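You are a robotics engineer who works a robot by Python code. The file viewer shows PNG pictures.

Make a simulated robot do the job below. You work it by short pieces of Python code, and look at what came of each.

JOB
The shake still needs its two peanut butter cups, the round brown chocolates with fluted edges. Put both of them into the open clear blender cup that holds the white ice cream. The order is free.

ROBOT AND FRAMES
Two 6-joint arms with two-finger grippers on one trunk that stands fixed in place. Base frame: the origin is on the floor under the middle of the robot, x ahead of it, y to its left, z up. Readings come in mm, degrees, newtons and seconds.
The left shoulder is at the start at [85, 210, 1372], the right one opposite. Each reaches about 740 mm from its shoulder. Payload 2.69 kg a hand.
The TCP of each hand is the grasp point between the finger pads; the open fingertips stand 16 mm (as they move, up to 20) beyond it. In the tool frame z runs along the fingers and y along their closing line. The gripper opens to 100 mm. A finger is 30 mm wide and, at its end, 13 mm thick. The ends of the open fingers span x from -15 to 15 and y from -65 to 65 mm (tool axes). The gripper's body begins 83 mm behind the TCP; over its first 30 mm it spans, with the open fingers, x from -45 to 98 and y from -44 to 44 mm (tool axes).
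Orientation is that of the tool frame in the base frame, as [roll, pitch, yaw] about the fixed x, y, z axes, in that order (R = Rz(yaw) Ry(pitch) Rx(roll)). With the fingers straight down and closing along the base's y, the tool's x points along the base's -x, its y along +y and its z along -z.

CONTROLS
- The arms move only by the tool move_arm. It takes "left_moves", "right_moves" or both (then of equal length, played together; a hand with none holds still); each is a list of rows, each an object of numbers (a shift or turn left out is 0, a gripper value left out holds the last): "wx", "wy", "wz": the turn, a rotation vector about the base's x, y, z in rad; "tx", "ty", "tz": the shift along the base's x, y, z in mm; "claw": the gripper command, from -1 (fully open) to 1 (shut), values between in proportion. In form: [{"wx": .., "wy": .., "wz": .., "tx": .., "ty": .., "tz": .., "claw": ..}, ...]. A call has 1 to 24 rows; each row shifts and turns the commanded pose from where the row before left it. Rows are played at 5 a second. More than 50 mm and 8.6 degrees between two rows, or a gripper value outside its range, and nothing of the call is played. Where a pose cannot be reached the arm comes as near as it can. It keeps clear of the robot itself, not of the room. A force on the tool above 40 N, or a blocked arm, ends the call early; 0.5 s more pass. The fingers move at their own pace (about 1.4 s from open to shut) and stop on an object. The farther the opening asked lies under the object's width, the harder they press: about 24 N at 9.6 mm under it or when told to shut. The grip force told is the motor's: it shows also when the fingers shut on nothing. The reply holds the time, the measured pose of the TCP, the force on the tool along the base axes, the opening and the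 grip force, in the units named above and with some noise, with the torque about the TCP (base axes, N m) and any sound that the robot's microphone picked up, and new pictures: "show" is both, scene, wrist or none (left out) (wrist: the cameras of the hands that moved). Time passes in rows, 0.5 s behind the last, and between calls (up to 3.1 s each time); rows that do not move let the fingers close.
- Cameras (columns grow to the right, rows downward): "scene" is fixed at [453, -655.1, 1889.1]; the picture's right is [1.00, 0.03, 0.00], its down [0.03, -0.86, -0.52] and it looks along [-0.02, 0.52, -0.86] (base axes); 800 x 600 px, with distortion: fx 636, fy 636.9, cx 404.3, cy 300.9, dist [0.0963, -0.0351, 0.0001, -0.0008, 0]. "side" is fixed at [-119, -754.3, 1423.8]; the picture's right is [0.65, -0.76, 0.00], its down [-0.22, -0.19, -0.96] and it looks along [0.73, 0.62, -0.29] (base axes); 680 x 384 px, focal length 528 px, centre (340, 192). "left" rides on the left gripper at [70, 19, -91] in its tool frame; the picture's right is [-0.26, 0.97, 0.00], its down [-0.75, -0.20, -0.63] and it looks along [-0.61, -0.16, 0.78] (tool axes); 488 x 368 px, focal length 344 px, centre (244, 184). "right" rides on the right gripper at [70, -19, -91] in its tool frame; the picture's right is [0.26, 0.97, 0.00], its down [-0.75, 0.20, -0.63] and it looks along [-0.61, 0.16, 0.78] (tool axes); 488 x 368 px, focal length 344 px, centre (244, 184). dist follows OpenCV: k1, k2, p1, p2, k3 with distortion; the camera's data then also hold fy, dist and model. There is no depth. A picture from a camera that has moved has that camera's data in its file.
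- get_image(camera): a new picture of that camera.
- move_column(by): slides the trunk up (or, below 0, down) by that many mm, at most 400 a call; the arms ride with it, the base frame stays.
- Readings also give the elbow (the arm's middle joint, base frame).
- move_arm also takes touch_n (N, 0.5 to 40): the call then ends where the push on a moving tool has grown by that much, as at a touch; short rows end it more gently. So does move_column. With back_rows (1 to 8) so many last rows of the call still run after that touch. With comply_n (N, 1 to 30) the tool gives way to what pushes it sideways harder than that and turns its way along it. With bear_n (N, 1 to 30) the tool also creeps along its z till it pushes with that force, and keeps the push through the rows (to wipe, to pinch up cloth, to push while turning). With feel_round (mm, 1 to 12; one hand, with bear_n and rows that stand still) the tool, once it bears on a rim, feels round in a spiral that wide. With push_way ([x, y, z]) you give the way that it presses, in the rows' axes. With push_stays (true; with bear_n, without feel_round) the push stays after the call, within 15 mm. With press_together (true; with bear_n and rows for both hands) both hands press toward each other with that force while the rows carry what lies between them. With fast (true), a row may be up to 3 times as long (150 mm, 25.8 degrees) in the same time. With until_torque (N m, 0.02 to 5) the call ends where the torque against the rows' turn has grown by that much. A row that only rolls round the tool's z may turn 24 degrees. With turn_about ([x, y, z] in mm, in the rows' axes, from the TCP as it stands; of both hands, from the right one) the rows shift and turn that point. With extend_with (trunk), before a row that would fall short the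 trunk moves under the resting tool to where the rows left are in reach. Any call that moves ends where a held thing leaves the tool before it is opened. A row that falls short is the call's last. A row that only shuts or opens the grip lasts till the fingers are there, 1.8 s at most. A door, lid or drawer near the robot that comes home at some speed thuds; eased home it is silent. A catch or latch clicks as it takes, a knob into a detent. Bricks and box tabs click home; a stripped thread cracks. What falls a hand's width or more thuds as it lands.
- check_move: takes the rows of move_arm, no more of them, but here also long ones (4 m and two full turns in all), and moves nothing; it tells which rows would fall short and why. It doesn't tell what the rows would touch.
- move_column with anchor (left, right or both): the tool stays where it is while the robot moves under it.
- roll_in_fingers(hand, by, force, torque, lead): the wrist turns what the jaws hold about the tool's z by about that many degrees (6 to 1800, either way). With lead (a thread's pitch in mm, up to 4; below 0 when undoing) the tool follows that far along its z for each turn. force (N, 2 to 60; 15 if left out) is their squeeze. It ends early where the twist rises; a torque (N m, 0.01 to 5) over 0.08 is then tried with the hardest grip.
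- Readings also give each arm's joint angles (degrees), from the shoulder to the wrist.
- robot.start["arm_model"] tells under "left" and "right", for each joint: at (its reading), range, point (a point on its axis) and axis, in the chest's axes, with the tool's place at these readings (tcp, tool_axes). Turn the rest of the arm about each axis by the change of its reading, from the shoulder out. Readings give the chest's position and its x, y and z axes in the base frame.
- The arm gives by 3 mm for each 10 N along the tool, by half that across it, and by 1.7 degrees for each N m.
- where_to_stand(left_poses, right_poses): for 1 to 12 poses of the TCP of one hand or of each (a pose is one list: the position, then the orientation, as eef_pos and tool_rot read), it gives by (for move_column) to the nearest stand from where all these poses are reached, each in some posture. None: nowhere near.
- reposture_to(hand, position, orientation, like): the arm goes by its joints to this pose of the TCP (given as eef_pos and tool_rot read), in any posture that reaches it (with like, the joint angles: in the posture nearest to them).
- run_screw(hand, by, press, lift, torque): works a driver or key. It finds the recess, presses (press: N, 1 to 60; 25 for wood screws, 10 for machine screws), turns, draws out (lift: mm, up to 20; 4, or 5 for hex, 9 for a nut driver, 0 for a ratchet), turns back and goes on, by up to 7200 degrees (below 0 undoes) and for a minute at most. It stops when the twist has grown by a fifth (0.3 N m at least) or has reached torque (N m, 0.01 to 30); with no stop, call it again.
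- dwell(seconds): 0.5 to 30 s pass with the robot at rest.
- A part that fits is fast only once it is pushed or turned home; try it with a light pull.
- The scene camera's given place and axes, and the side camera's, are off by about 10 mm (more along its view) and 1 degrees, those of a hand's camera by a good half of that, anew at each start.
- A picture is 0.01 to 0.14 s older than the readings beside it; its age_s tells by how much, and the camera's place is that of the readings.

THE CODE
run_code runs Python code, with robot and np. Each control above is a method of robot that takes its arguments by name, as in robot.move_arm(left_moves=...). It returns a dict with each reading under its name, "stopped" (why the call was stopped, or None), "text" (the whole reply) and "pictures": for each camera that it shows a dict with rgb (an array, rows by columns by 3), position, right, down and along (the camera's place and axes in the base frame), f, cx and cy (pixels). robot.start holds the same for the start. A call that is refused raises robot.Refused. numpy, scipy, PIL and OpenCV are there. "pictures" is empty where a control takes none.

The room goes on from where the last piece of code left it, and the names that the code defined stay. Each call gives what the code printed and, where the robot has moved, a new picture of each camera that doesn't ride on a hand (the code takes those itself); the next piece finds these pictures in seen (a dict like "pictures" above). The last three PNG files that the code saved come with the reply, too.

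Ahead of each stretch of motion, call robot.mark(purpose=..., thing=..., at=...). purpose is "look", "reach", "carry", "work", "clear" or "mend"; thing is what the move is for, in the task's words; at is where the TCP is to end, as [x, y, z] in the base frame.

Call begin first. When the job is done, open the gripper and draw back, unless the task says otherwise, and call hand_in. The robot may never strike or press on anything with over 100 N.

Request:
begin()

```text
The code runs in /workdir/runs/start0.
time: 0.0
left_eef_pos: [561.8, 212.4, 1086.8]
left_tool_rot: [179.9, -0.1, -179.9]
left_ft_force: [-0.1, 0.5, -0.4]
left_wrist_torque: [0.0, 0.0, -0.03]
left_finger_gap: 99.8
left_grasp_force: 0.0
left_joint angles: [53.3, 6.8, 0.0, 64.2, 12.0, -114.9, 13.6]
left_elbow: [333.6, 204.8, 1216.9]
right_eef_pos: [248.4, -288.8, 1370.3]
right_tool_rot: [-179.9, 0.0, -179.9]
right_ft_force: [0.6, 0.2, 0.4]
right_wrist_torque: [0.0, 0.03, -0.02]
right_finger_gap: 100.1
right_grasp_force: 0.1
right_joint angles: [23.1, 128.6, 0.0, 119.4, -45.3, 92.0, -150.7]
right_elbow: [61.6, -436.2, 1549.6]
trunk travel left (down, up): [-923.0, 17.0]
chest position: [-0.2, 0.0, 1363.9]
chest axes: [[1.0, 0.0, -0.0001], [0.0, 1.0, 0.0001], [0.0001, -0.0001, 1.0]]
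at 0 s; pictures: scene, side
```

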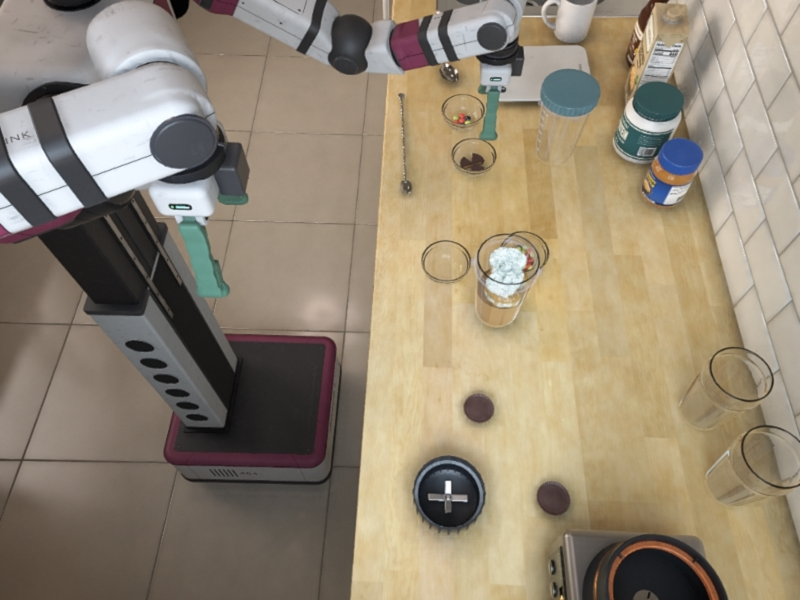

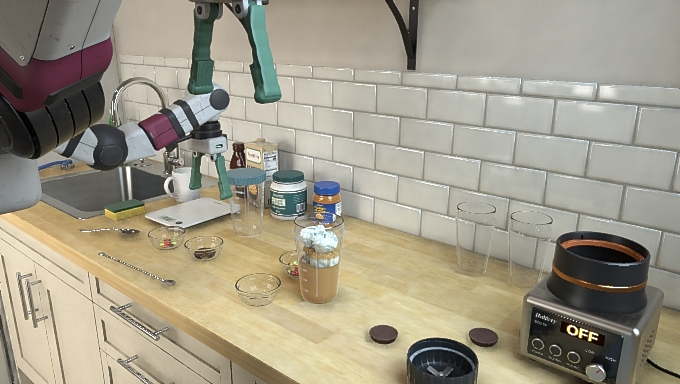

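```python
import numpy as np, cv2
from PIL import Image
st=robot.start
print(st.keys())
P=st['pictures']
for k,v in P.items():
    print(k,{a:(b if a!='rgb' else b.shape) for a,b in v.items()})
print(st['arm_model'])
def crop(p,x0,y0,x1,y1,s,name):
    im=Image.fromarray(p['rgb']).crop((x0,y0,x1,y1)).resize(((x1-x0)*s,(y1-y0)*s),Image.BICUBIC); im.save(name)
crop(P['scene'],400,210,640,560,4,'a.png')
crop(P['side'],220,190,540,384,4,'b.png')
r=robot.get_image(camera='right')
print(r.keys())
Image.fromarray(r['pictures']['right']['rgb']).resize((976,736),Image.BICUBIC).save('c.png')
```

```text
dict_keys(['stopped', 'text', 'time', 'left_eef_pos', 'left_tool_rot', 'left_ft_force', 'left_wrist_torque', 'left_finger_gap', 'left_grasp_force', 'left_joint angles', 'left_elbow', 'right_eef_pos', 'right_tool_rot', 'right_ft_force', 'right_wrist_torque', 'right_finger_gap', 'right_grasp_force', 'right_joint angles', 'right_elbow', 'trunk travel left (down, up)', 'chest position', 'chest axes', 'pictures', 'arm_model'])
scene {'position': array([ 453. , -655.1, 1889.1]), 'right': array([0.9995, 0.0304, 0.    ]), 'down': array([ 0.026 , -0.8566, -0.5153]), 'along': array([-0.0157,  0.5151, -0.857 ]), 'f': 636.0, 'cx': 404.3, 'cy': 300.9, 'fy': 636.9, 'dist': array([ 0.0963, -0.0351,  0.0001, -0.0008,  0.    ]), 'model': 'radial', 'age_s': 0.049, 'rgb': (600, 800, 3)}
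right {'position': array([ 177.7, -309. , 1463. ]), 'right': array([-2.585e-01,  9.660e-01, -2.000e-04]), 'down': array([0.7513, 0.2011, 0.6286]), 'along': array([ 0.6072,  0.1624, -0.7777]), 'f': 344.4, 'cx': 244.0, 'cy': 184.0, 'age_s': 0.035, 'rgb': (368, 488, 3)}
left {'position': array([ 493.3,  231.2, 1177.9]), 'right': array([ 2.572e-01,  9.663e-01, -4.000e-04]), 'down': array([ 0.7505, -0.1995,  0.63  ]), 'along': array([ 0.6087, -0.1624, -0.7766]), 'f': 344.4, 'cx': 244.0, 'cy': 184.0, 'age_s': 0.031, 'rgb': (368, 488, 3)}
side {'position': array([-119. , -754.3, 1423.8]), 'right': array([ 0.6455, -0.7638,  0.    ]), 'down': array([-0.2224, -0.188 , -0.9567]), 'along': array([ 0.7307,  0.6175, -0.2912]), 'f': 527.5, 'cx': 340.0, 'cy': 192.0, 'age_s': 0.038, 'rgb': (384, 680, 3)}
{'left': {'at': [53.31, 6.83, 0.0, 64.16, 11.99, -114.93, 13.62], 'range': [[-66.0, 170.0], [-23.0, 147.0], [0.0, 0.0], [2.0, 144.0], [-164.0, 164.0], [-115.0, 115.0], [-172.0, 172.0]], 'point': [[69.8, 148.1, 0.1], [85.0, 210.1, 7.4], [153.1, 210.3, -45.7], [328.4, 204.1, -148.3], [407.2, 191.0, -141.0], [561.6, 212.3, -73.5], [561.6, 212.3, -128.5]], 'axis': [[0.0, -0.9554, -0.2954], [0.5974, -0.2369, 0.7662], [0.0, 0.0, 0.0], [-0.1442, -0.9715, -0.188], [-0.8815, 0.2124, -0.4217], [-0.2345, -0.9721, 0.0004], [-0.0001, 0.0005, 1.0]], 'slides': [False, False, False, False, False, False, False], 'tcp': [561.6, 212.2, -278.5], 'tool_axes': [[-1.0, -0.001, -0.0001], [-0.001, 1.0, -0.0005], [0.0001, -0.0005, -1.0]]}, 'right': {'at': [23.08, 128.57, 0.0, 119.37, -45.32, 91.97, -150.73], 'range': [[-66.0, 170.0], [-23.0, 147.0], [0.0, 0.0], [2.0, 144.0], [-164.0, 164.0], [-115.0, 115.0], [-172.0, 172.0]], 'point': [[69.8, -147.9, 0.1], [77.3, -211.7, 1.5], [64.9, -279.9, 52.9], [61.4, -435.9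, 183.2], [136.1, -416.5, 205.1], [247.8, -288.6, 210.6], [247.8, -288.6, 155.6]], 'axis': [[0.0, -0.9553, 0.2956], [-0.9199, -0.1159, -0.3747], [0.0, 0.0, 0.0], [-0.3652, 0.6015, 0.7105], [0.8718, 0.4886, 0.0345], [-0.4889, 0.8723, -0.0001], [0.0001, -0.0001, -1.0]], 'slides': [False, False, False, False, False, False, False], 'tcp': [247.8, -288.6, 5.6], 'tool_axes': [[-1.0, 0.0001, -0.0001], [0.0001, 1.0, -0.0001], [0.0001, -0.0001, -1.0]]}}
dict_keys(['stopped', 'text', 'taken', 'pictures'])
at 0 s; pictures: a.png, b.png, c.png
```

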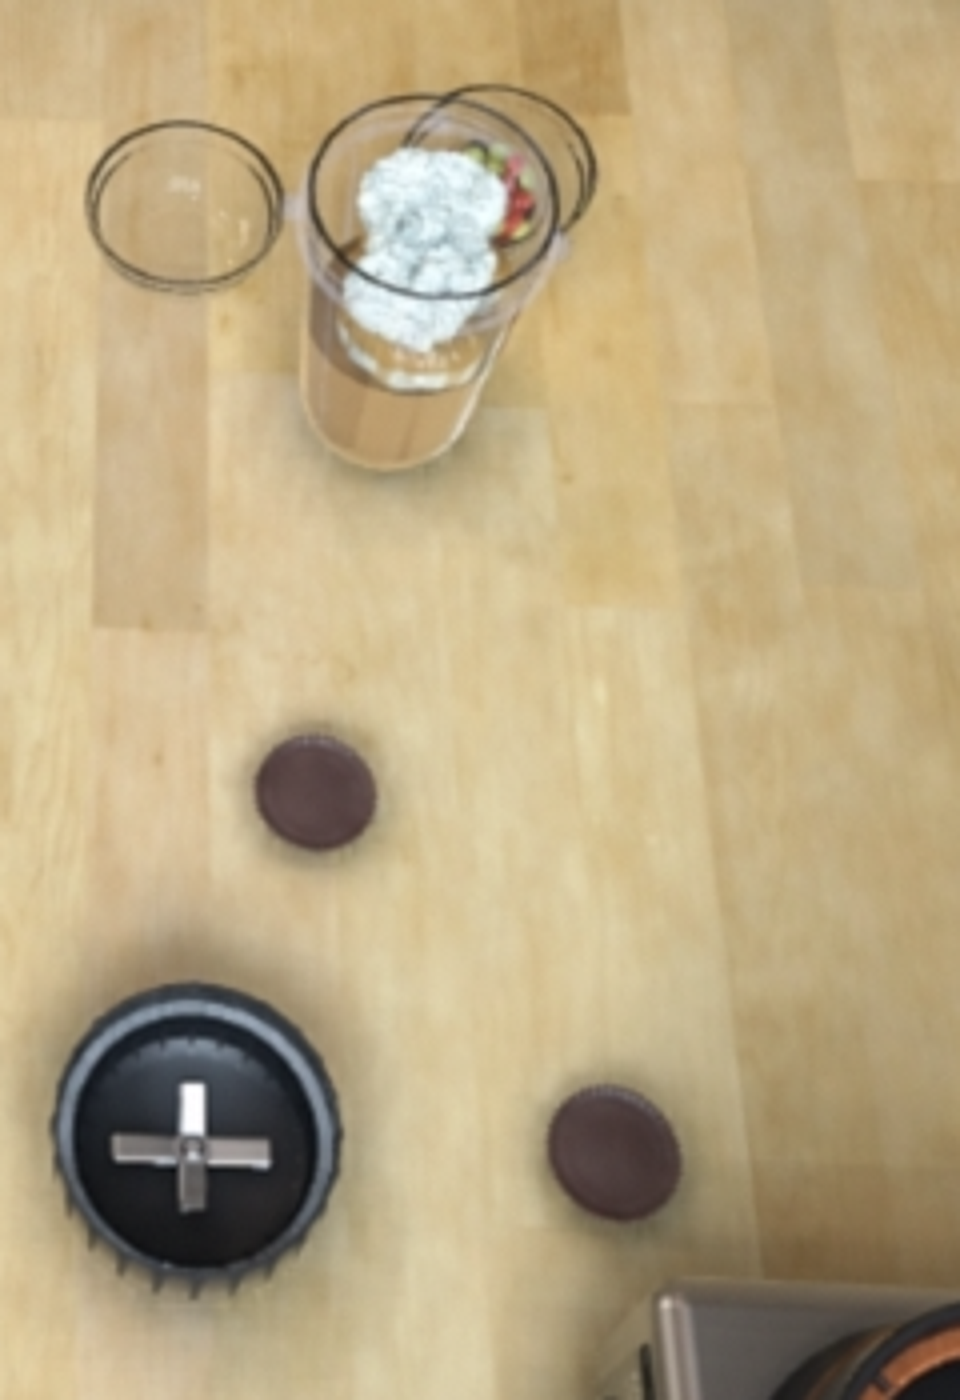

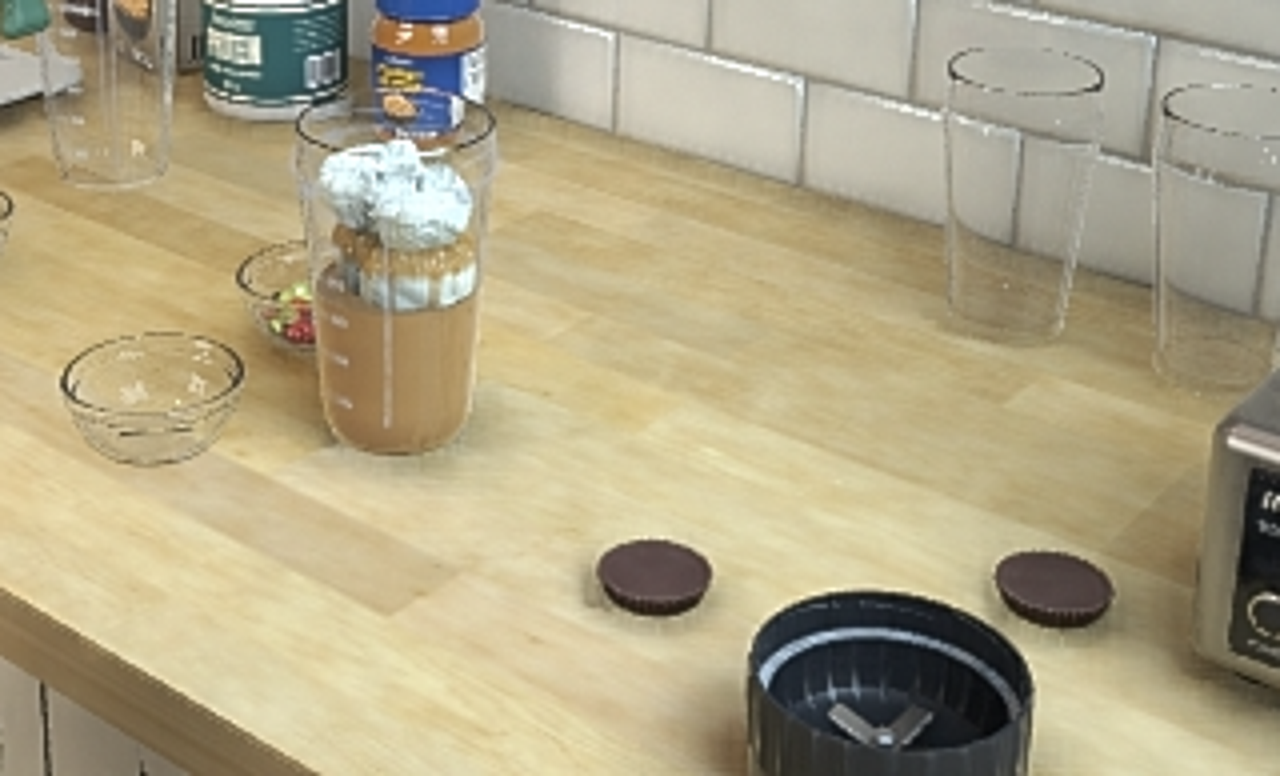

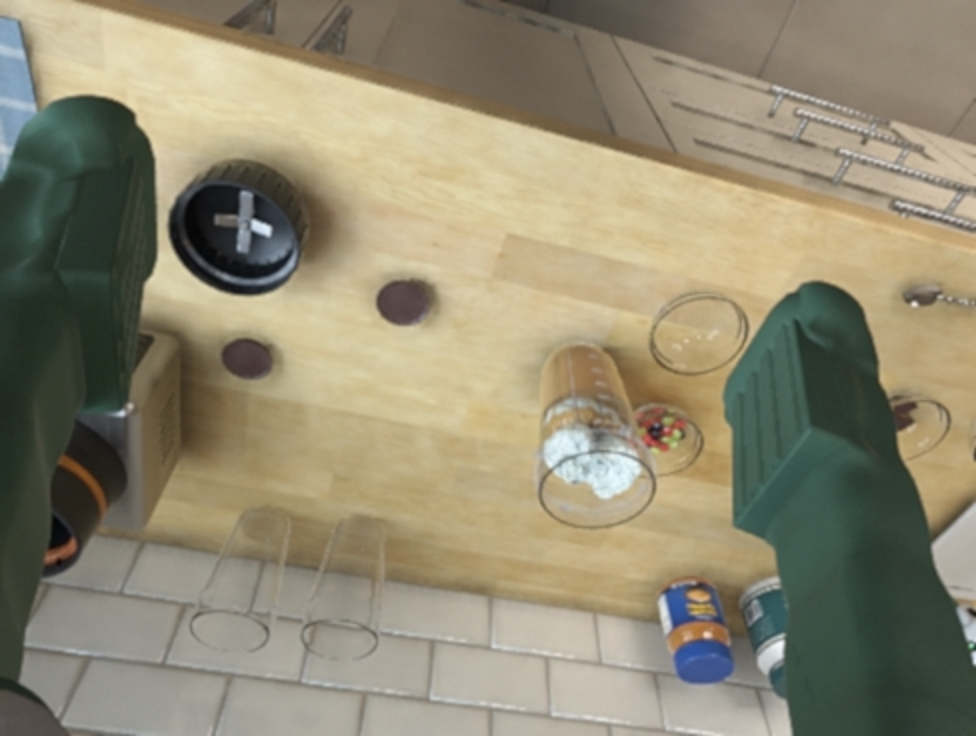

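```python
def ray(p,u,v):
    fx=p['f'];fy=p.get('fy',fx)
    if 'dist' in p:
        K=np.array([[fx,0,p['cx']],[0,fy,p['cy']],[0,0,1]])
        x,y=cv2.undistortPoints(np.array([[[u,v]]],float),K,np.array(p['dist']))[0,0]
    else: x,y=(u-p['cx'])/fx,(v-p['cy'])/fy
    d=x*np.array(p['right'])+y*np.array(p['down'])+np.array(p['along'])
    return np.array(p['position'],float),d/np.linalg.norm(d)
def proj(p,X):
    X=np.atleast_2d(X)-p['position']
    c=np.stack([X@p['right'],X@p['down'],X@p['along']],1)
    fx=p['f'];fy=p.get('fy',fx)
    K=np.array([[fx,0,p['cx']],[0,fy,p['cy']],[0,0,1]])
    return cv2.projectPoints(c,np.zeros(3),np.zeros(3),K,np.array(p.get('dist',np.zeros(5))))[0][:,0]
def tri(rs):
    A=np.zeros((3,3));b=np.zeros(3)
    for o,d in rs:
        M=np.eye(3)-np.outer(d,d);A+=M;b+=M@o
    X=np.linalg.solve(A,b)
    return X.round(1),[round(float(np.linalg.norm(np.cross(X-o,d))),1) for o,d in rs]
def onz(p,u,v,z):
    o,d=ray(p,u,v);return o+d*(z-o[2])/d[2]
R0=r['pictures']['right']
def S(u,v): return ray(P['scene'],400+u/4,210+v/4)
def D(u,v): return ray(P['side'],220+u/4,190+v/4)
def W(u,v): return ray(R0,u/2,v/2)
pts={'A':[S(316,792),D(654,571),W(404,302)],'B':[S(614,1152),D(1054,582),W(247,359)],
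'rim':[S(433,196),D(396,122),W(596,478)],'bowl':[S(185,202),D(152,376),W(699,333)],'blade':[S(192,1150),D(886,738),W(244,222)]}
for k,v in pts.items(): print(k,tri(v),tri(v[:2]),tri([v[0],v[2]]),tri(v[1:]))
l=robot.get_image(camera='left')['pictures']['left']
Image.fromarray(l['rgb']).resize((976,736),Image.BICUBIC).save('c.png')
crop(R0,250,150,390,280,7,'a.png')
crop(P['side'],280,200,360,315,8,'b.png')
```

```text
A (array([ 556.2, -282.2,  915.7]), [14.2, 2.4, 12.3]) (array([ 565. , -271.1,  908.1]), [6.2, 6.2]) (array([ 554.2, -282.2,  921. ]), [13.1, 13.1]) (array([ 542.8, -293. ,  924. ]), [0.6, 0.6])
B (array([ 660.1, -421.5,  919.4]), [16.0, 4.3, 12.4]) (array([ 671.2, -411. ,  908.5]), [7.8, 7.8]) (array([ 655.9, -420.4,  929.9]), [13.8, 13.8]) (array([ 647. , -430.3,  925.4]), [1.0, 1.0])
rim (array([ 594.2,  -94. , 1067.1]), [12.1, 3.9, 13.6]) (array([ 600. ,  -86.5, 1069.1]), [5.1, 5.1]) (array([ 596.1,  -89.4, 1059.7]), [12.4, 12.4]) (array([ 571.7, -114. , 1078.9]), [3.9, 3.9])
bowl (array([505.8,  -7.1, 936.8]), [10.4, 3.1, 11.2]) (array([5.112e+02, 8.000e-01, 9.363e+02]), [4.4, 4.4]) (array([507.1,  -1.3, 927.9]), [10.4, 10.4]) (array([490.1, -26.4, 950.3]), [2.4, 2.4])
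blade (array([ 501.9, -428.5,  929.8]), [16.2, 3.3, 13.5]) (array([ 512.8, -417.6,  918.3]), [6.8, 6.8]) (array([ 499.7, -427.4,  938.9]), [14.6, 14.6]) (array([ 489. , -437.4,  937.5]), [0.0, 0.0])
at 0 s; pictures: c.png, a.png, b.png
```

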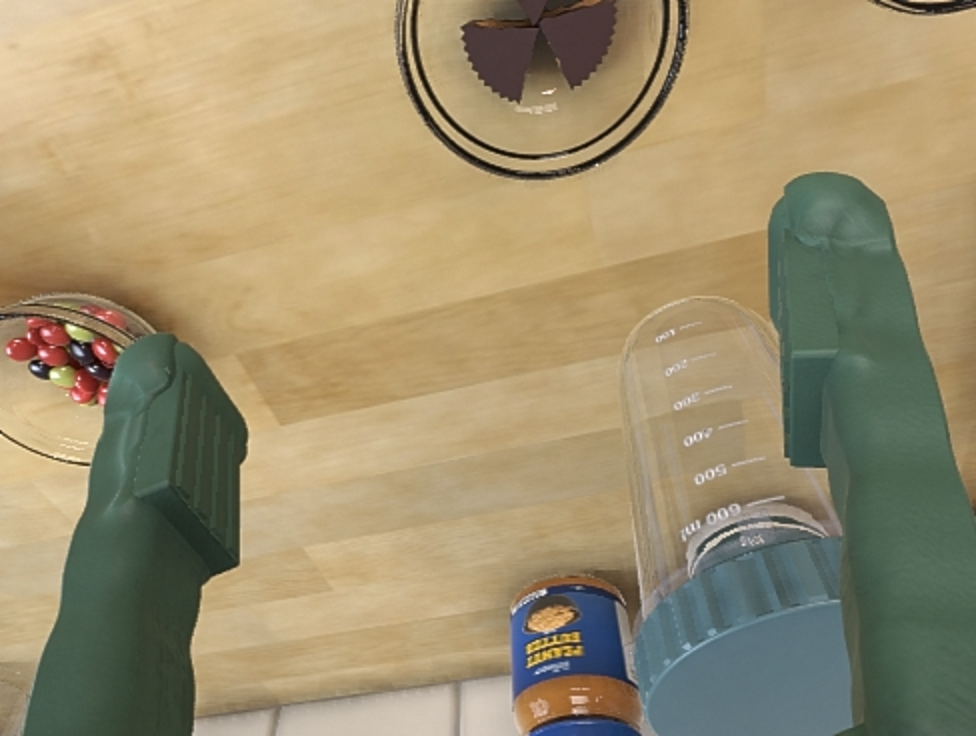

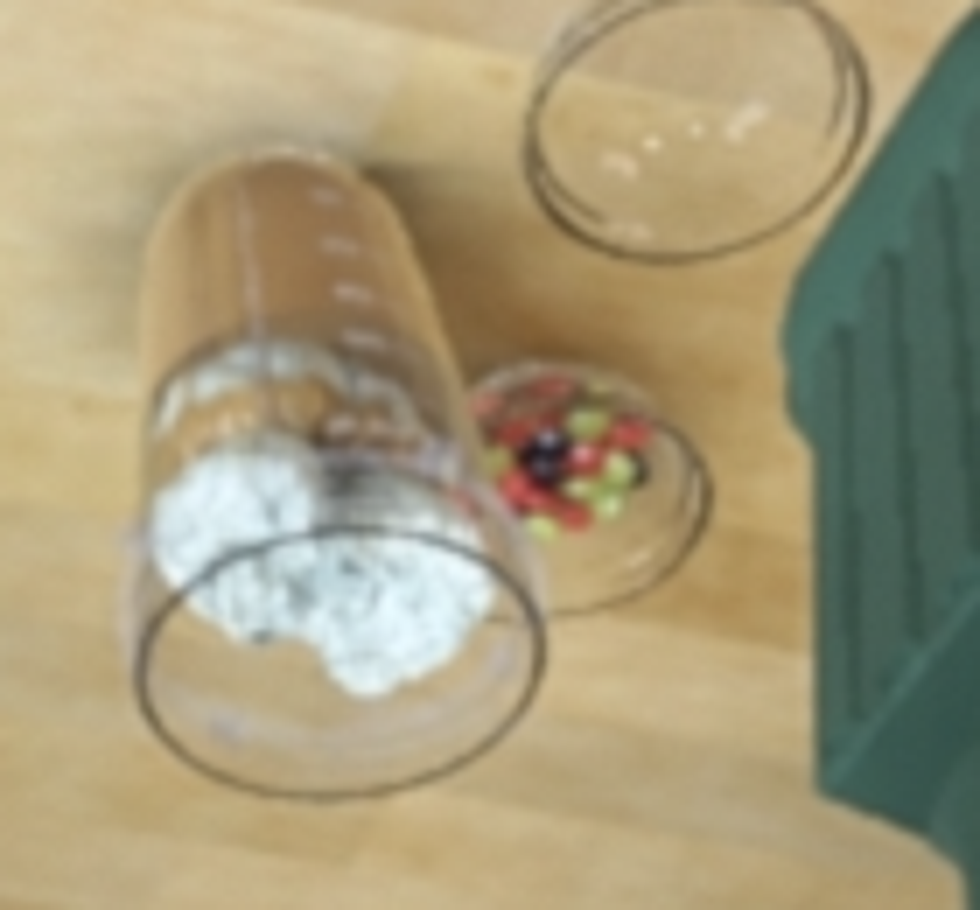

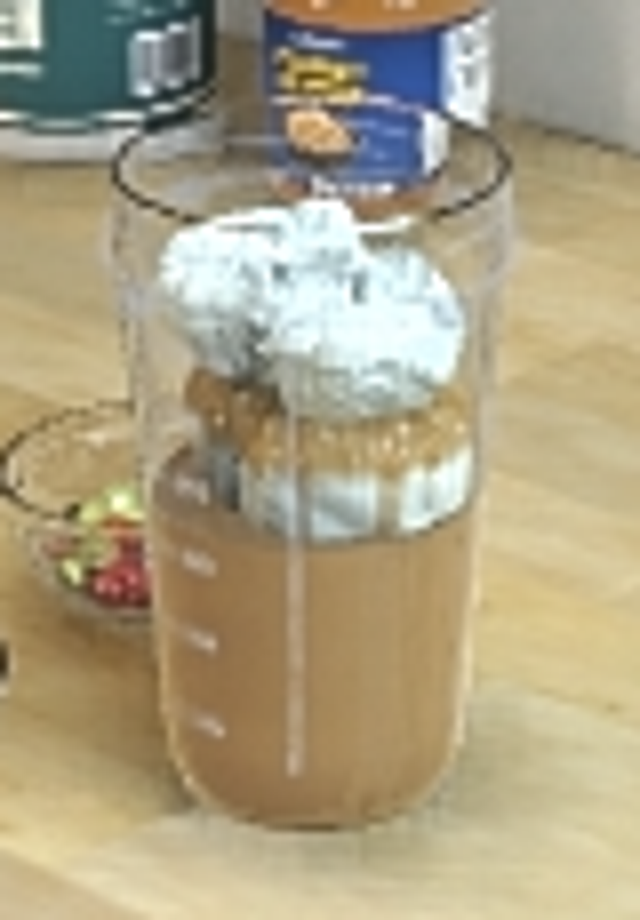

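```python
from scipy.spatial.transform import Rotation as Rot
from scipy.optimize import least_squares
from PIL import ImageDraw
def avg(cam,n=6):
    ps=[robot.get_image(camera=cam)['pictures'][cam] for _ in range(n)]
    p=dict(ps[0]); p['rgb']=np.mean([q['rgb'] for q in ps],0).round().astype(np.uint8)
    for k in ['position','right','down','along']: p[k]=np.mean([q[k] for q in ps],0)
    return p
C0={k:avg(k) for k in ['scene','side','left','right']}
def view(p,box,s,name=None,pts3=(),lines=()):
    x0,y0,x1,y1=box
    im=Image.fromarray(p['rgb']).crop(box).resize(((x1-x0)*s,(y1-y0)*s),Image.BICUBIC)
    d=ImageDraw.Draw(im)
    f=lambda uv:((uv[0]-x0+.5)*s,(uv[1]-y0+.5)*s)
    for X in pts3:
        u,v=f(proj(p,X)[0]); d.ellipse((u-2,v-2,u+2,v+2),fill=(255,0,0))
    for L in lines: d.line([f(q) for q in proj(p,L)],fill=(255,0,0),width=1)
    if name: im.save(name)
    return im
def tipbox(h,rd=st):
    R=Rot.from_euler('xyz',rd[h+'_tool_rot'],degrees=True).as_matrix();t=np.array(rd[h+'_eef_pos'])
    return [np.array([t+R@np.array([x,s*y,16]) for x,y in [(-15,50),(15,50),(15,63),(-15,63),(-15,50)]]) for s in (1,-1)]
L=tipbox('left')+tipbox('right')
view(C0['side'],(170,40,300,210),7,'a.png',lines=L)
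a=view(C0['scene'],(160,200,260,320),6,lines=L);b=view(C0['scene'],(440,50,540,170),6,lines=L)
im=Image.new('RGB',(1200,720));im.paste(a,(0,0));im.paste(b,(600,0));im.save('b.png')
view(C0['right'],(0,0,488,368),3,'c.png',lines=tipbox('right'))
AM=st['arm_model']
def fk(h,q,full=False):
    m=AM[h];R=np.eye(3);t=np.zeros(3);ps=[]
    for i in range(7):
        a=np.array(m['axis'][i]);p=np.array(m['point'][i]);ps.append(R@p+t)
        if np.linalg.norm(a)<.5: continue
        Ri=Rot.from_rotvec(a/np.linalg.norm(a)*np.radians(q[i]-m['at'][i])).as_matrix()
        t=t+R@(p-Ri@p);R=R@Ri
    out=(R@np.array(m['tcp'])+t,R@np.array(m['tool_axes']).T)
    return out+(ps,) if full else out
def ik(h,pos,R,cz,q0):
    idx=[0,1,3,4,5,6];rg=np.array(AM[h]['range'])[idx]
    def f(x):
        q=np.zeros(7);q[idx]=x;p,Rr=fk(h,q)
        return np.r_[p+[0,0,cz]-pos,200*Rot.from_matrix(Rr@R.T).as_rotvec()]
    s=least_squares(f,np.clip(np.array(q0)[idx],rg[:,0]+.01,rg[:,1]-.01),bounds=(rg[:,0],rg[:,1]))
    q=np.zeros(7);q[idx]=s.x;return q,np.linalg.norm(s.fun)
Rd=np.diag([-1.,1,-1])
def ori(tilt,yaw,spin=0): return (Rot.from_euler('z',yaw,degrees=True)*Rot.from_euler('y',-tilt,degrees=True)*Rot.from_euler('z',spin,degrees=True)).as_matrix()@Rd
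q0=st['right_joint angles']
for dz in (-100,-140,-180,-220):
    print('dz',dz)
    for nm,pos,yaw in (('A',[556,-282,922],-10),('B',[660,-421,925],-20),('cup',[594,-94,1090],0)):
        for t in (0,15,30,40):
            q,e=ik('right',np.array(pos),ori(t,yaw),1364+dz,q0)
            if e<3: print('  ',nm,t,q.round(0),round(e,1))
```

```text
dz -100
   A 15 [  36.   27.    0.   69. -156.   92. -169.] 0.0
   A 30 [  26.   27.    0.   84. -160.   81. -165.] 0.0
   A 40 [  20.   26.    0.   91. -164.   72. -164.] 0.3
dz -140
   A 15 [  39.   30.    0.   74. -154.   98. -167.] 0.0
   A 30 [  29.   30.    0.   89. -158.   88. -163.] 0.0
   A 40 [  23.   29.    0.   96. -162.   79. -161.] 0.0
dz -180
   A 0 [  53.   31.    0.   55. -153.  110. -172.] 0.7
   A 15 [  42.   32.    0.   77. -152.  104. -166.] 0.0
   A 30 [  33.   33.    0.   92. -155.   95. -161.] 0.0
   A 40 [  26.   32.    0.  100. -159.   86. -159.] 0.0
   B 40 [  47.   40.    0.   47. -153.   61. -172.] 0.0
dz -220
   A 30 [  37.   35.    0.   94. -152.  100. -160.] 0.0
   A 40 [  31.   35.    0.  103. -155.   92. -157.] 0.0
at 0 s; pictures: a.png, b.png, c.png
```

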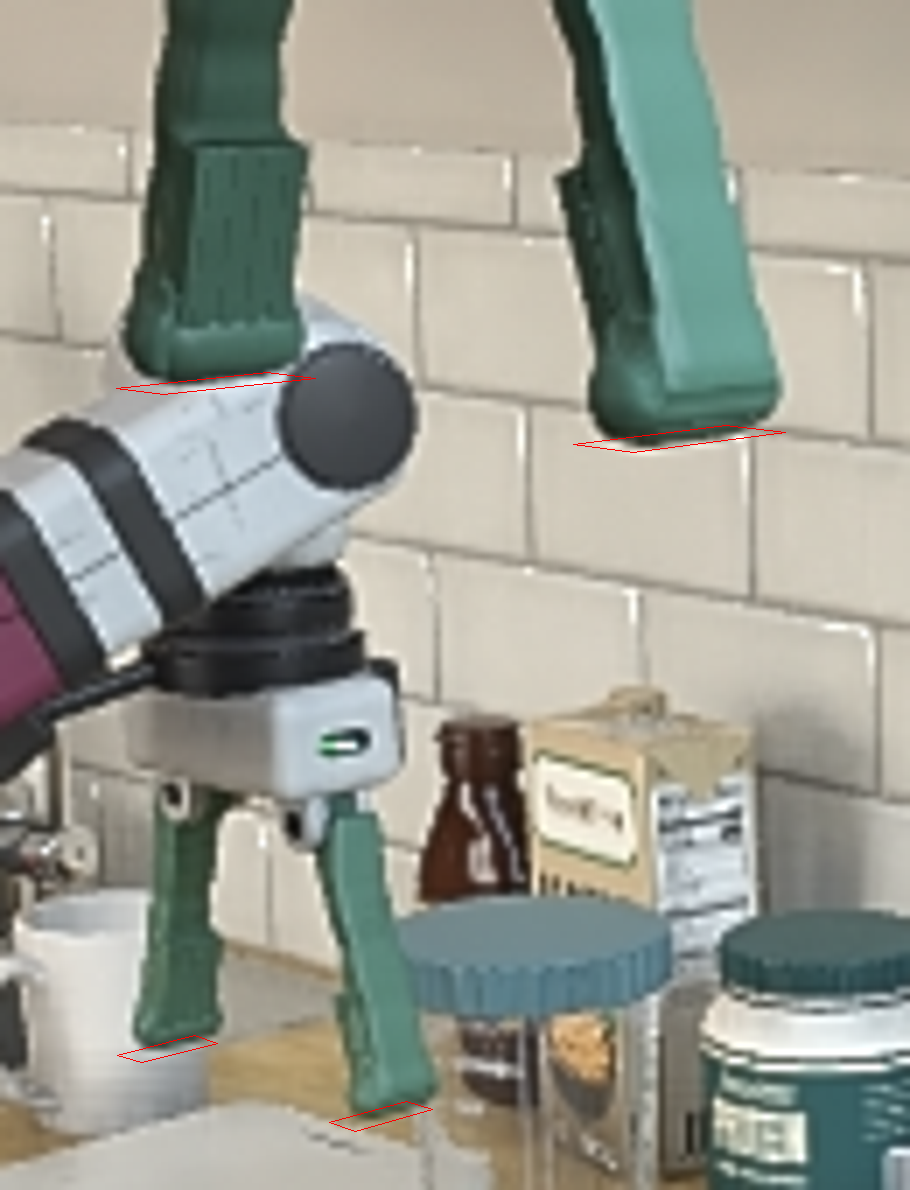

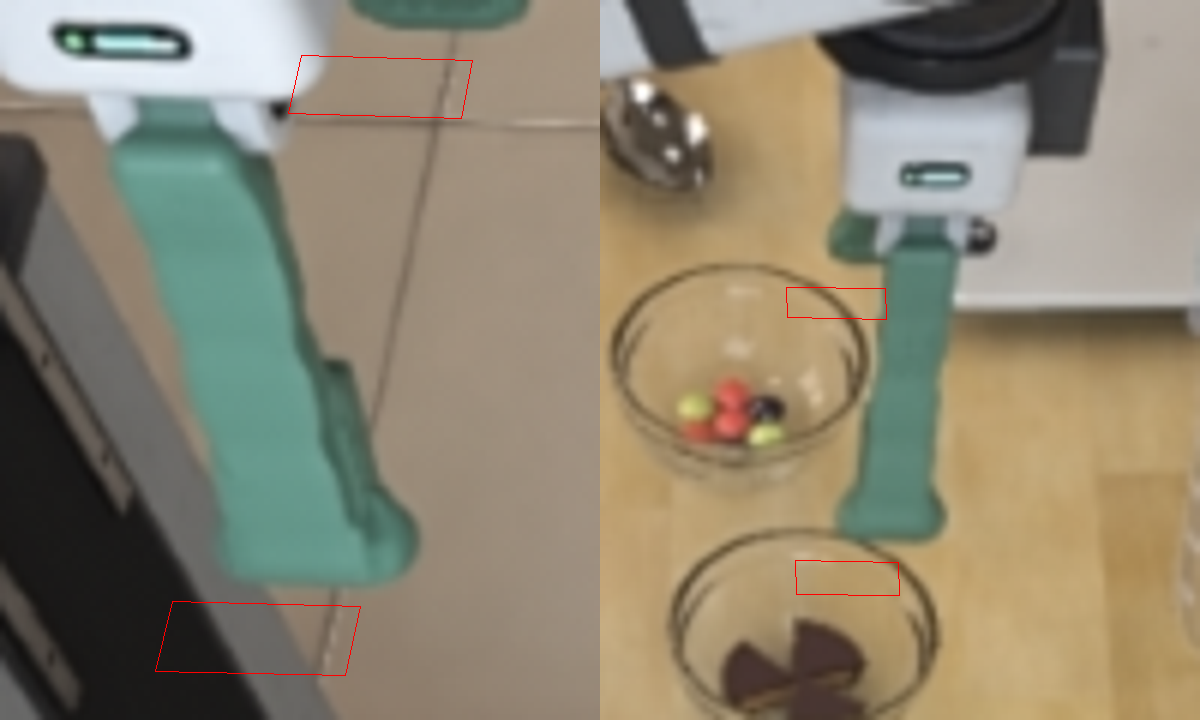

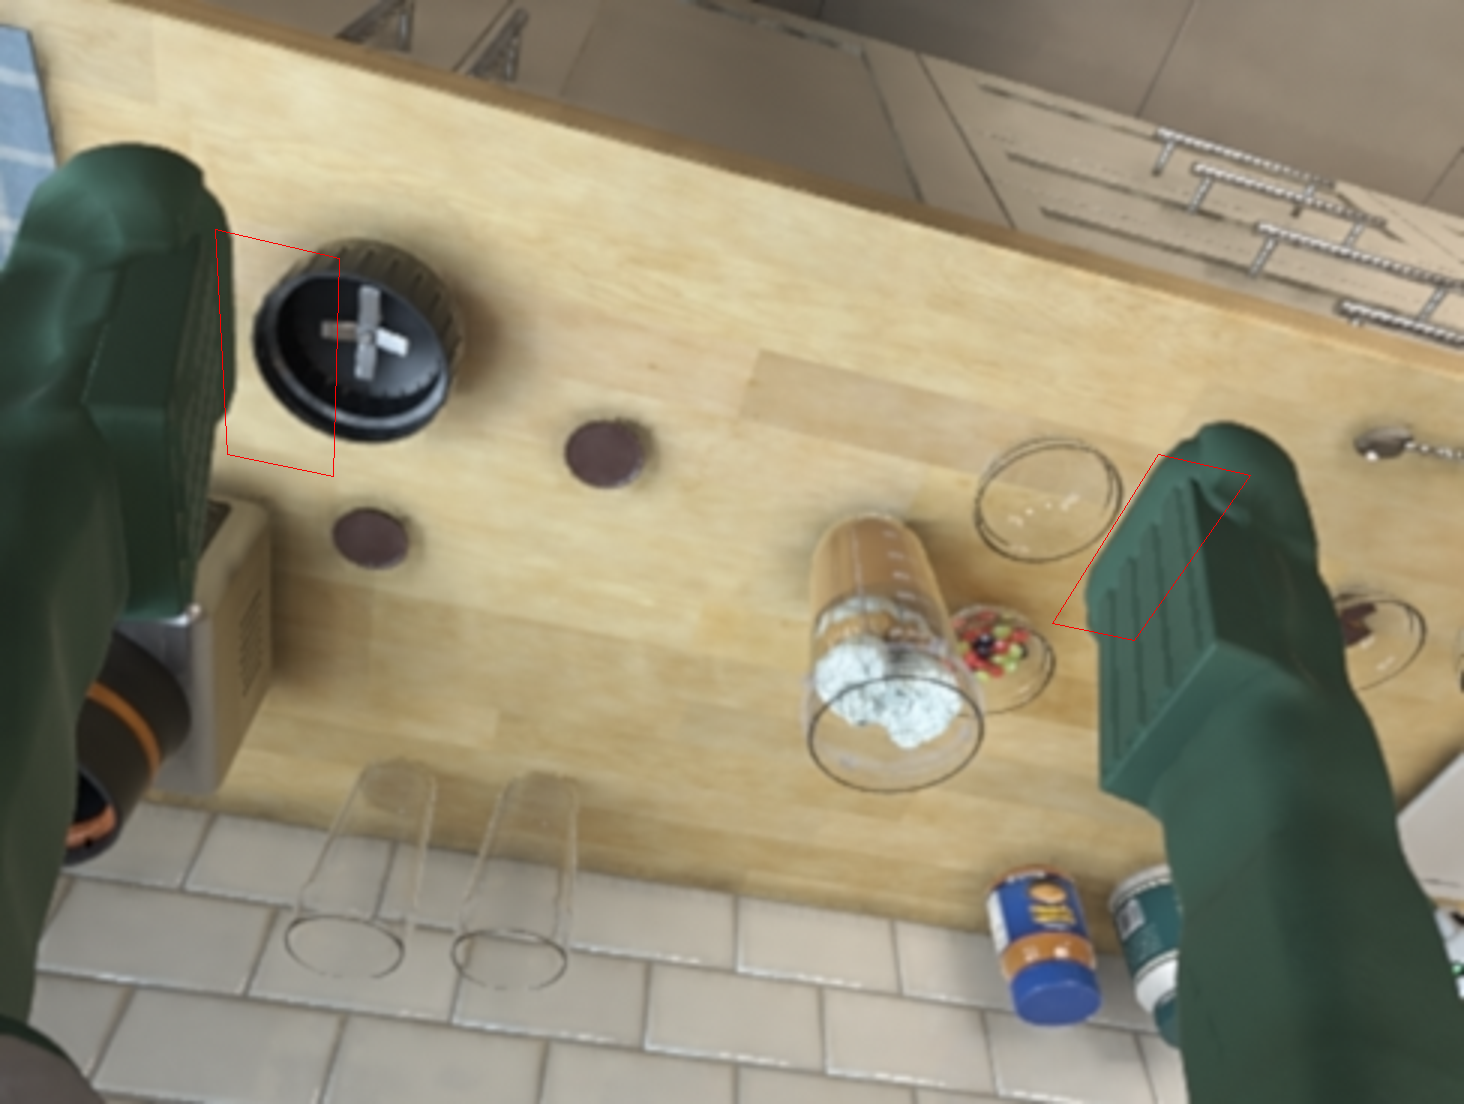

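```python
def adj(p,x):
    M=np.stack([p['right'],p['down'],p['along']],1);U,_,Vt=np.linalg.svd(M);M=U@Vt
    q=dict(p);q['position']=p['position']+M@x[:3];M=M@Rot.from_rotvec(np.radians(x[3:6])).as_matrix()
    q['right'],q['down'],q['along']=M.T;return q
def px(box,s,u,v): return np.array([box[0]+u/s-.5,box[1]+v/s-.5])
sS=lambda u,v:px((400,210),4,u,v); sD=lambda u,v:px((220,190),4,u,v); sW=lambda u,v:px((0,0),3,u,v)
obs={'A':{'scene':sS(316,792),'side':sD(654,571),'right':sW(604,455)},
'B':{'scene':sS(614,1152),'side':sD(1054,582),'right':sW(370,539)},
'rim':{'scene':sS(433,196),'side':sD(396,122),'right':sW(895,734)},
'bowl':{'scene':sS(185,202),'side':sD(152,376),'right':sW(1049,503)},
'blade':{'scene':sS(192,1150),'side':sD(886,738),'right':sW(366,336)},
'plank':{'scene':sS(94,625),'side':sD(392,614),'right':sW(760,350)}}
def tip(h,s,rd=st):
    R=Rot.from_euler('xyz',rd[h+'_tool_rot'],degrees=True).as_matrix();return np.array(rd[h+'_eef_pos'])+R@np.array([0,s*58,9.5])
known=[('side',tip('right',1),px((170,40),7,213,340)),('side',tip('right',-1),px((170,40),7,685,398)),
('side',tip('left',1),px((170,40),7,178,1025)),('side',tip('left',-1),px((170,40),7,393,1092)),
('scene',tip('right',-1),px((160,200),6,318,538)),('scene',tip('right',1),px((160,200),6,440,-10)),
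('scene',tip('left',-1),px((440,50),6,291,516)),('scene',tip('left',1),px((440,50),6,281,238))]
cams=['scene','side','right'];names=list(obs)
def res(x):
    cs={c:adj(C0[c],x[6*i:6*i+6]) for i,c in enumerate(cams)};o=[]
    for i,c in enumerate(cams): o+=list(x[6*i:6*i+6]/(np.array([6,6,12,.6,.6,.6])*(.6 if c=='right' else 1)))
    for j,n in enumerate(names):
        for c,uv in obs[n].items(): o+=list((proj(cs[c],x[18+3*j:21+3*j])[0]-uv)/.6)
    for c,X,uv in known: o+=list((proj(cs[c],X)[0]-uv)/1.)
    return np.array(o)
x0=np.r_[np.zeros(18),np.concatenate([tri([ray(C0[c],*uv) for c,uv in obs[n].items()])[0] for n in names])]
s=least_squares(res,x0);print(s.cost);print(s.x[:18].reshape(3,6).round(2))
sd=np.sqrt(np.diag(np.linalg.inv(s.jac.T@s.jac)))
X={n:s.x[18+3*j:21+3*j] for j,n in enumerate(names)}
for j,n in enumerate(names): print(n,X[n].round(1),sd[18+3*j:21+3*j].round(1))
CX={c:s.x[6*i:6*i+6] for i,c in enumerate(cams)};CA={c:adj(C0[c],CX[c]) for c in cams}
for n,a,b in (('A',sS(255,792),sS(377,792)),('B',sS(548,1152),sS(681,1152)),('rim',sS(308,196),sS(558,196))):
    print(n,np.linalg.norm(onz(CA['scene'],*a,X[n][2])-onz(CA['scene'],*b,X[n][2])))
print('base corner',tri([ray(CA['scene'],*sS(668,1295)),ray(CA['side'],*sD(1228,428))]))
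print('base top',tri([ray(CA['scene'],660,592),ray(CA['side'],603,248)]))
rg=np.array(AM['right']['range']);idx=[0,1,3,4,5,6]
mg=lambda q:np.minimum(q-rg[:,0],rg[:,1]-q)[idx].min()
for dz in (-130,-170,-210):
  print('dz',dz)
  for nm,pos in (('A',X['A']+[0,0,8]),('B',X['B']+[0,0,8]),('cup',X['rim']+[0,0,20])):
    for t in (20,30,40):
      o=[]
      for yaw in (-60,-45,-30,-15,0,15):
        q,e=ik('right',pos,ori(t,yaw),1364+dz,[35,30,0,80,-150,90,-160])
        if e<1:o.append((yaw,int(mg(q))))
      o2=[]
      for yaw in (-60,-45,-30,-15,0,15):
        q,e=ik('right',pos,ori(t,yaw),1364+dz,[35,30,0,80,30,-90,20])
        if e<1:o2.append((yaw,int(mg(q))))
      print(' ',nm,t,o,'| flipped',o2)
```

```text
5.89657428768531
[[ -1.7   10.   -10.96  -0.32  -0.55  -0.04]
 [  3.57  -0.65  -1.67  -0.04  -0.31  -0.25]
 [  1.44   1.67   9.44  -0.18   0.28  -0.13]]
A [ 550.  -287.8  919.9] [2.6 2.1 3.9]
B [ 656.1 -424.4  920.2] [3.5 2.1 4.7]
rim [ 585.5 -102.4 1074.7] [1.9 2.1 2.6]
bowl [495.5 -19.5 946.2] [1.8 2.6 3.1]
blade [ 499.5 -432.   930.3] [2.7 2.  4.2]
plank [ 459.6 -213.6  911.3] [2.1 2.1 3.6]
A 49.02555262656537
B 48.95180277941658
rim 96.3887731663334
base corner (array([ 648. , -493.8, 1022.1]), [0.1, 0.1])
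base top (array([ 726.4, -570.7, 1102.8]), [4.6, 4.6])
dz -130
  A 20 [(-30, 0), (-15, 7)] | flipped [(-60, 9), (-45, 10), (-30, 11), (-15, 12), (0, 13), (15, 13)]
  A 30 [(-15, 3)] | flipped [(-60, 15), (-45, 18), (-30, 20), (-15, 21), (0, 21), (15, 22)]
  A 40 [(0, 0)] | flipped [(-60, 19), (-45, 20), (-30, 22), (-15, 27), (0, 32), (15, 33)]
  B 20 [] | flipped []
  B 30 [(-30, 2)] | flipped [(-30, 25), (-15, 31), (0, 23)]
  B 40 [(-30, 0)] | flipped [(-45, 30), (-30, 44), (-15, 49), (0, 48), (15, 33)]
  cup 20 [] | flipped []
  cup 30 [] | flipped [(-60, 0), (-45, 1), (-30, 2), (-15, 2), (0, 1), (15, 0)]
  cup 40 [] | flipped [(-60, 4), (-45, 4), (-30, 3), (-15, 4), (0, 8), (15, 7)]
dz -170
  A 20 [(-30, 2), (-15, 10)] | flipped [(-60, 2), (-45, 3), (-30, 4), (-15, 5), (0, 5), (15, 6)]
  A 30 [(-15, 6), (0, 1)] | flipped [(-60, 8), (-45, 10), (-30, 12), (-15, 13), (0, 14), (15, 15)]
  A 40 [(-15, 1), (0, 3)] | flipped [(-60, 16), (-45, 20), (-30, 22), (-15, 23), (0, 24), (15, 27)]
  B 20 [] | flipped []
  B 30 [(-30, 4)] | flipped [(-45, 21), (-30, 37), (-15, 41), (0, 38)]
  B 40 [(-30, 1)] | flipped [(-60, 9), (-45, 40), (-30, 46), (-15, 48), (0, 49), (15, 46)]
  cup 20 [] | flipped []
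  cup 30 [] | flipped []
  cup 40 [] | flipped [(-60, 0), (-45, 3), (-30, 5), (-15, 5), (0, 3), (15, 1)]
dz -210
  A 20 [(-30, 3), (-15, 7), (0, 0)] | flipped [(15, 0)]
  A 30 [(-15, 9), (0, 3)] | flipped [(-60, 2), (-45, 3), (-30, 4), (-15, 5), (0, 7), (15, 9)]
  A 40 [(-15, 4), (0, 6)] | flipped [(-60, 10), (-45, 13), (-30, 14), (-15, 15), (0, 16), (15, 20)]
  B 20 [] | flipped []
  B 30 [(-30, 4)] | flipped [(-45, 31), (-30, 36), (-15, 36), (0, 37), (15, 30)]
  B 40 [(-30, 2)] | flipped [(-60, 26), (-45, 39), (-30, 40), (-15, 42), (0, 43), (15, 43)]
  cup 20 [] | flipped []
  cup 30 [] | flipped []
  cup 40 [(15, 1)] | flipped [(-30, 0), (-15, 0)]
at 0 s; pictures: none, as the robot has not moved
```

```python
for dz in (-100,-120,-140):
  print('dz',dz)
  for nm,pos in (('A',X['A']+[0,0,10]),('B',X['B']+[0,0,10]),('cup',X['rim']+[0,0,20]),('cuphi',X['rim']+[0,0,55])):
    for t in (25,30,35,40):
      o=[]
      for yaw in (-20,-10,0,10,20,30,40):
        q,e=ik('right',pos,ori(t,yaw,180),1364+dz,[35,30,0,80,-150,90,20])
        if e<1:o.append((yaw,int(q[3]),int(q[4]),int(q[5])))
      print(' ',nm,t,o)
print('choc bowl',onz(CA['scene'],474,156,946),'candy bowl',onz(CA['scene'],463,110,946),'shaker',tri([ray(CA['scene'],570,88),ray(CA['side'],246,173)]))
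print('blade rim',tri([ray(CA['scene'],*sS(197,1128)),ray(CA['side'],*sD(890,672)),ray(CA['right'],*sW(355,355))]))
cw=CA['right']
for uv in ((1215,645),(1192,480),(88,402),(125,238)):
    o,d=ray(cw,*sW(*uv));print((o+d*(248.4-12-o[0])/d[0]-st['right_eef_pos']).round(1))
```

```text
dz -100
  A 25 [(-20, 83, -163, 89), (-10, 82, -156, 86), (0, 80, -150, 83), (10, 77, -144, 81), (20, 73, -138, 80), (30, 69, -133, 80), (40, 64, -129, 81)]
  A 30 [(-10, 86, -158, 82), (0, 84, -150, 79), (10, 80, -143, 76), (20, 76, -136, 75), (30, 71, -129, 75), (40, 65, -124, 76)]
  A 35 [(-10, 90, -160, 78), (0, 87, -151, 73), (10, 83, -142, 70), (20, 78, -133, 69), (30, 72, -125, 69), (40, 65, -119, 71)]
  A 40 [(-10, 93, -162, 73), (0, 90, -152, 68), (10, 85, -141, 64), (20, 79, -130, 62), (30, 73, -121, 63), (40, 65, -113, 66)]
  B 25 []
  B 30 []
  B 35 [(-20, 20, -150, 45), (-10, 12, -137, 42)]
  B 40 [(-20, 32, -152, 44), (-10, 26, -137, 41), (0, 13, -121, 39)]
  cup 25 [(10, 81, -163, 110), (20, 80, -157, 108), (30, 77, -151, 106), (40, 73, -146, 105)]
  cup 30 [(20, 85, -157, 105), (30, 82, -150, 103), (40, 77, -143, 101)]
  cup 35 [(20, 90, -156, 101), (30, 86, -148, 99), (40, 81, -141, 97)]
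  cup 40 [(20, 94, -156, 97), (30, 89, -147, 94), (40, 84, -138, 92)]
  cuphi 25 [(10, 81, -161, 114), (20, 79, -155, 111), (30, 76, -149, 110), (40, 72, -144, 108)]
  cuphi 30 [(10, 86, -162, 111), (20, 84, -154, 109), (30, 81, -148, 106), (40, 76, -141, 105)]
  cuphi 35 [(10, 92, -163, 109), (20, 89, -154, 105), (30, 85, -146, 102), (40, 80, -139, 100)]
  cuphi 40 [(10, 97, -163, 105), (20, 94, -154, 101), (30, 89, -145, 98), (40, 84, -136, 96)]
dz -120
  A 25 [(-20, 85, -161, 93), (-10, 84, -155, 90), (0, 82, -149, 87), (10, 79, -143, 84), (20, 76, -137, 83), (30, 71, -132, 83), (40, 66, -128, 84)]
  A 30 [(-10, 89, -157, 86), (0, 86, -149, 82), (10, 83, -142, 79), (20, 78, -135, 78), (30, 73, -128, 77), (40, 67, -123, 79)]
  A 35 [(-10, 92, -159, 81), (0, 90, -150, 77), (10, 86, -141, 73), (20, 81, -132, 71), (30, 75, -125, 72), (40, 68, -118, 74)]
  A 40 [(-10, 96, -161, 76), (0, 92, -150, 71), (10, 88, -140, 67), (20, 82, -130, 65), (30, 75, -120, 66), (40, 68, -113, 69)]
  B 25 []
  B 30 [(-20, 4, -149, 46)]
  B 35 [(-20, 29, -151, 51), (-10, 23, -140, 49), (0, 10, -128, 46)]
  B 40 [(-20, 38, -152, 50), (-10, 32, -139, 46), (0, 23, -125, 45), (10, 2, -110, 44)]
  cup 25 [(10, 81, -162, 112), (20, 79, -156, 110), (30, 76, -150, 108), (40, 72, -145, 107)]
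  cup 30 [(10, 87, -163, 110), (20, 85, -155, 107), (30, 81, -148, 105), (40, 77, -142, 103)]
  cup 35 [(10, 92, -163, 107), (20, 90, -155, 104), (30, 86, -147, 101), (40, 81, -140, 99)]
  cup 40 [(20, 94, -155, 100), (30, 90, -145, 96), (40, 84, -137, 94)]
  cuphi 25 [(20, 78, -154, 113), (30, 75, -148, 111), (40, 71, -143, 110)]
  cuphi 30 [(10, 86, -161, 113), (20, 83, -153, 110), (30, 80, -146, 108), (40, 76, -140, 106)]
  cuphi 35 [(10, 91, -161, 111), (20, 88, -153, 107), (30, 85, -145, 104), (40, 80, -138, 102)]
  cuphi 40 [(10, 96, -163, 107), (20, 93, -152, 104), (30, 89, -143, 100), (40, 83, -135, 98)]
dz -140
  A 25 [(-20, 87, -160, 96), (-10, 86, -154, 93), (0, 84, -148, 90), (10, 81, -142, 88), (20, 78, -136, 86), (30, 73, -131, 86), (40, 68, -127, 86)]
  A 30 [(-20, 92, -163, 93), (-10, 91, -155, 89), (0, 88, -148, 85), (10, 85, -140, 82), (20, 81, -134, 80), (30, 75, -128, 80), (40, 70, -123, 81)]
  A 35 [(-10, 94, -157, 85), (0, 92, -148, 80), (10, 88, -140, 76), (20, 83, -131, 74), (30, 77, -124, 74), (40, 70, -118, 76)]
  A 40 [(-10, 98, -159, 80), (0, 95, -149, 74), (10, 90, -139, 70), (20, 85, -129, 68), (30, 78, -120, 68), (40, 71, -113, 71)]
  B 25 []
  B 30 [(-20, 21, -151, 56), (-10, 15, -142, 53)]
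  B 35 [(-20, 34, -151, 56), (-10, 29, -141, 54), (0, 20, -131, 52)]
  B 40 [(-20, 42, -152, 54), (-10, 37, -140, 51), (0, 29, -128, 49), (10, 15, -116, 49)]
  cup 25 [(10, 80, -161, 114), (20, 78, -155, 112), (30, 76, -149, 110), (40, 72, -144, 109)]
  cup 30 [(10, 86, -162, 112), (20, 84, -154, 109), (30, 81, -147, 107), (40, 76, -141, 105)]
  cup 35 [(10, 92, -162, 109), (20, 89, -154, 106), (30, 85, -146, 103), (40, 80, -138, 101)]
  cup 40 [(10, 97, -163, 106), (20, 94, -153, 102), (30, 89, -144, 99), (40, 84, -136, 96)]
  cuphi 25 [(20, 76, -153, 114), (30, 74, -147, 113), (40, 70, -142, 111)]
  cuphi 30 [(20, 82, -152, 112), (30, 79, -145, 110), (40, 75, -139, 108)]
  cuphi 35 [(10, 90, -160, 112), (20, 87, -151, 109), (30, 84, -144, 106), (40, 79, -137, 104)]
  cuphi 40 [(10, 95, -161, 110), (20, 92, -151, 105), (30, 88, -142, 102), (40, 83, -134, 99)]
choc bowl [550.56105694 231.10410232 946.        ] candy bowl [529.77157356 357.87998684 946.        ] shaker (array([ 713.7,  270. , 1079. ]), [1.8, 1.8])
blade rim (array([ 499. , -431.2,  957.4]), [1.0, 1.6, 2.3])
[-12.   43.   18.6]
[-12.   52.2 -11. ]
[-12.  -53.4  18.1]
[-12.  -62.   -8.1]
at 0 s; pictures: none, as the robot has not moved
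```

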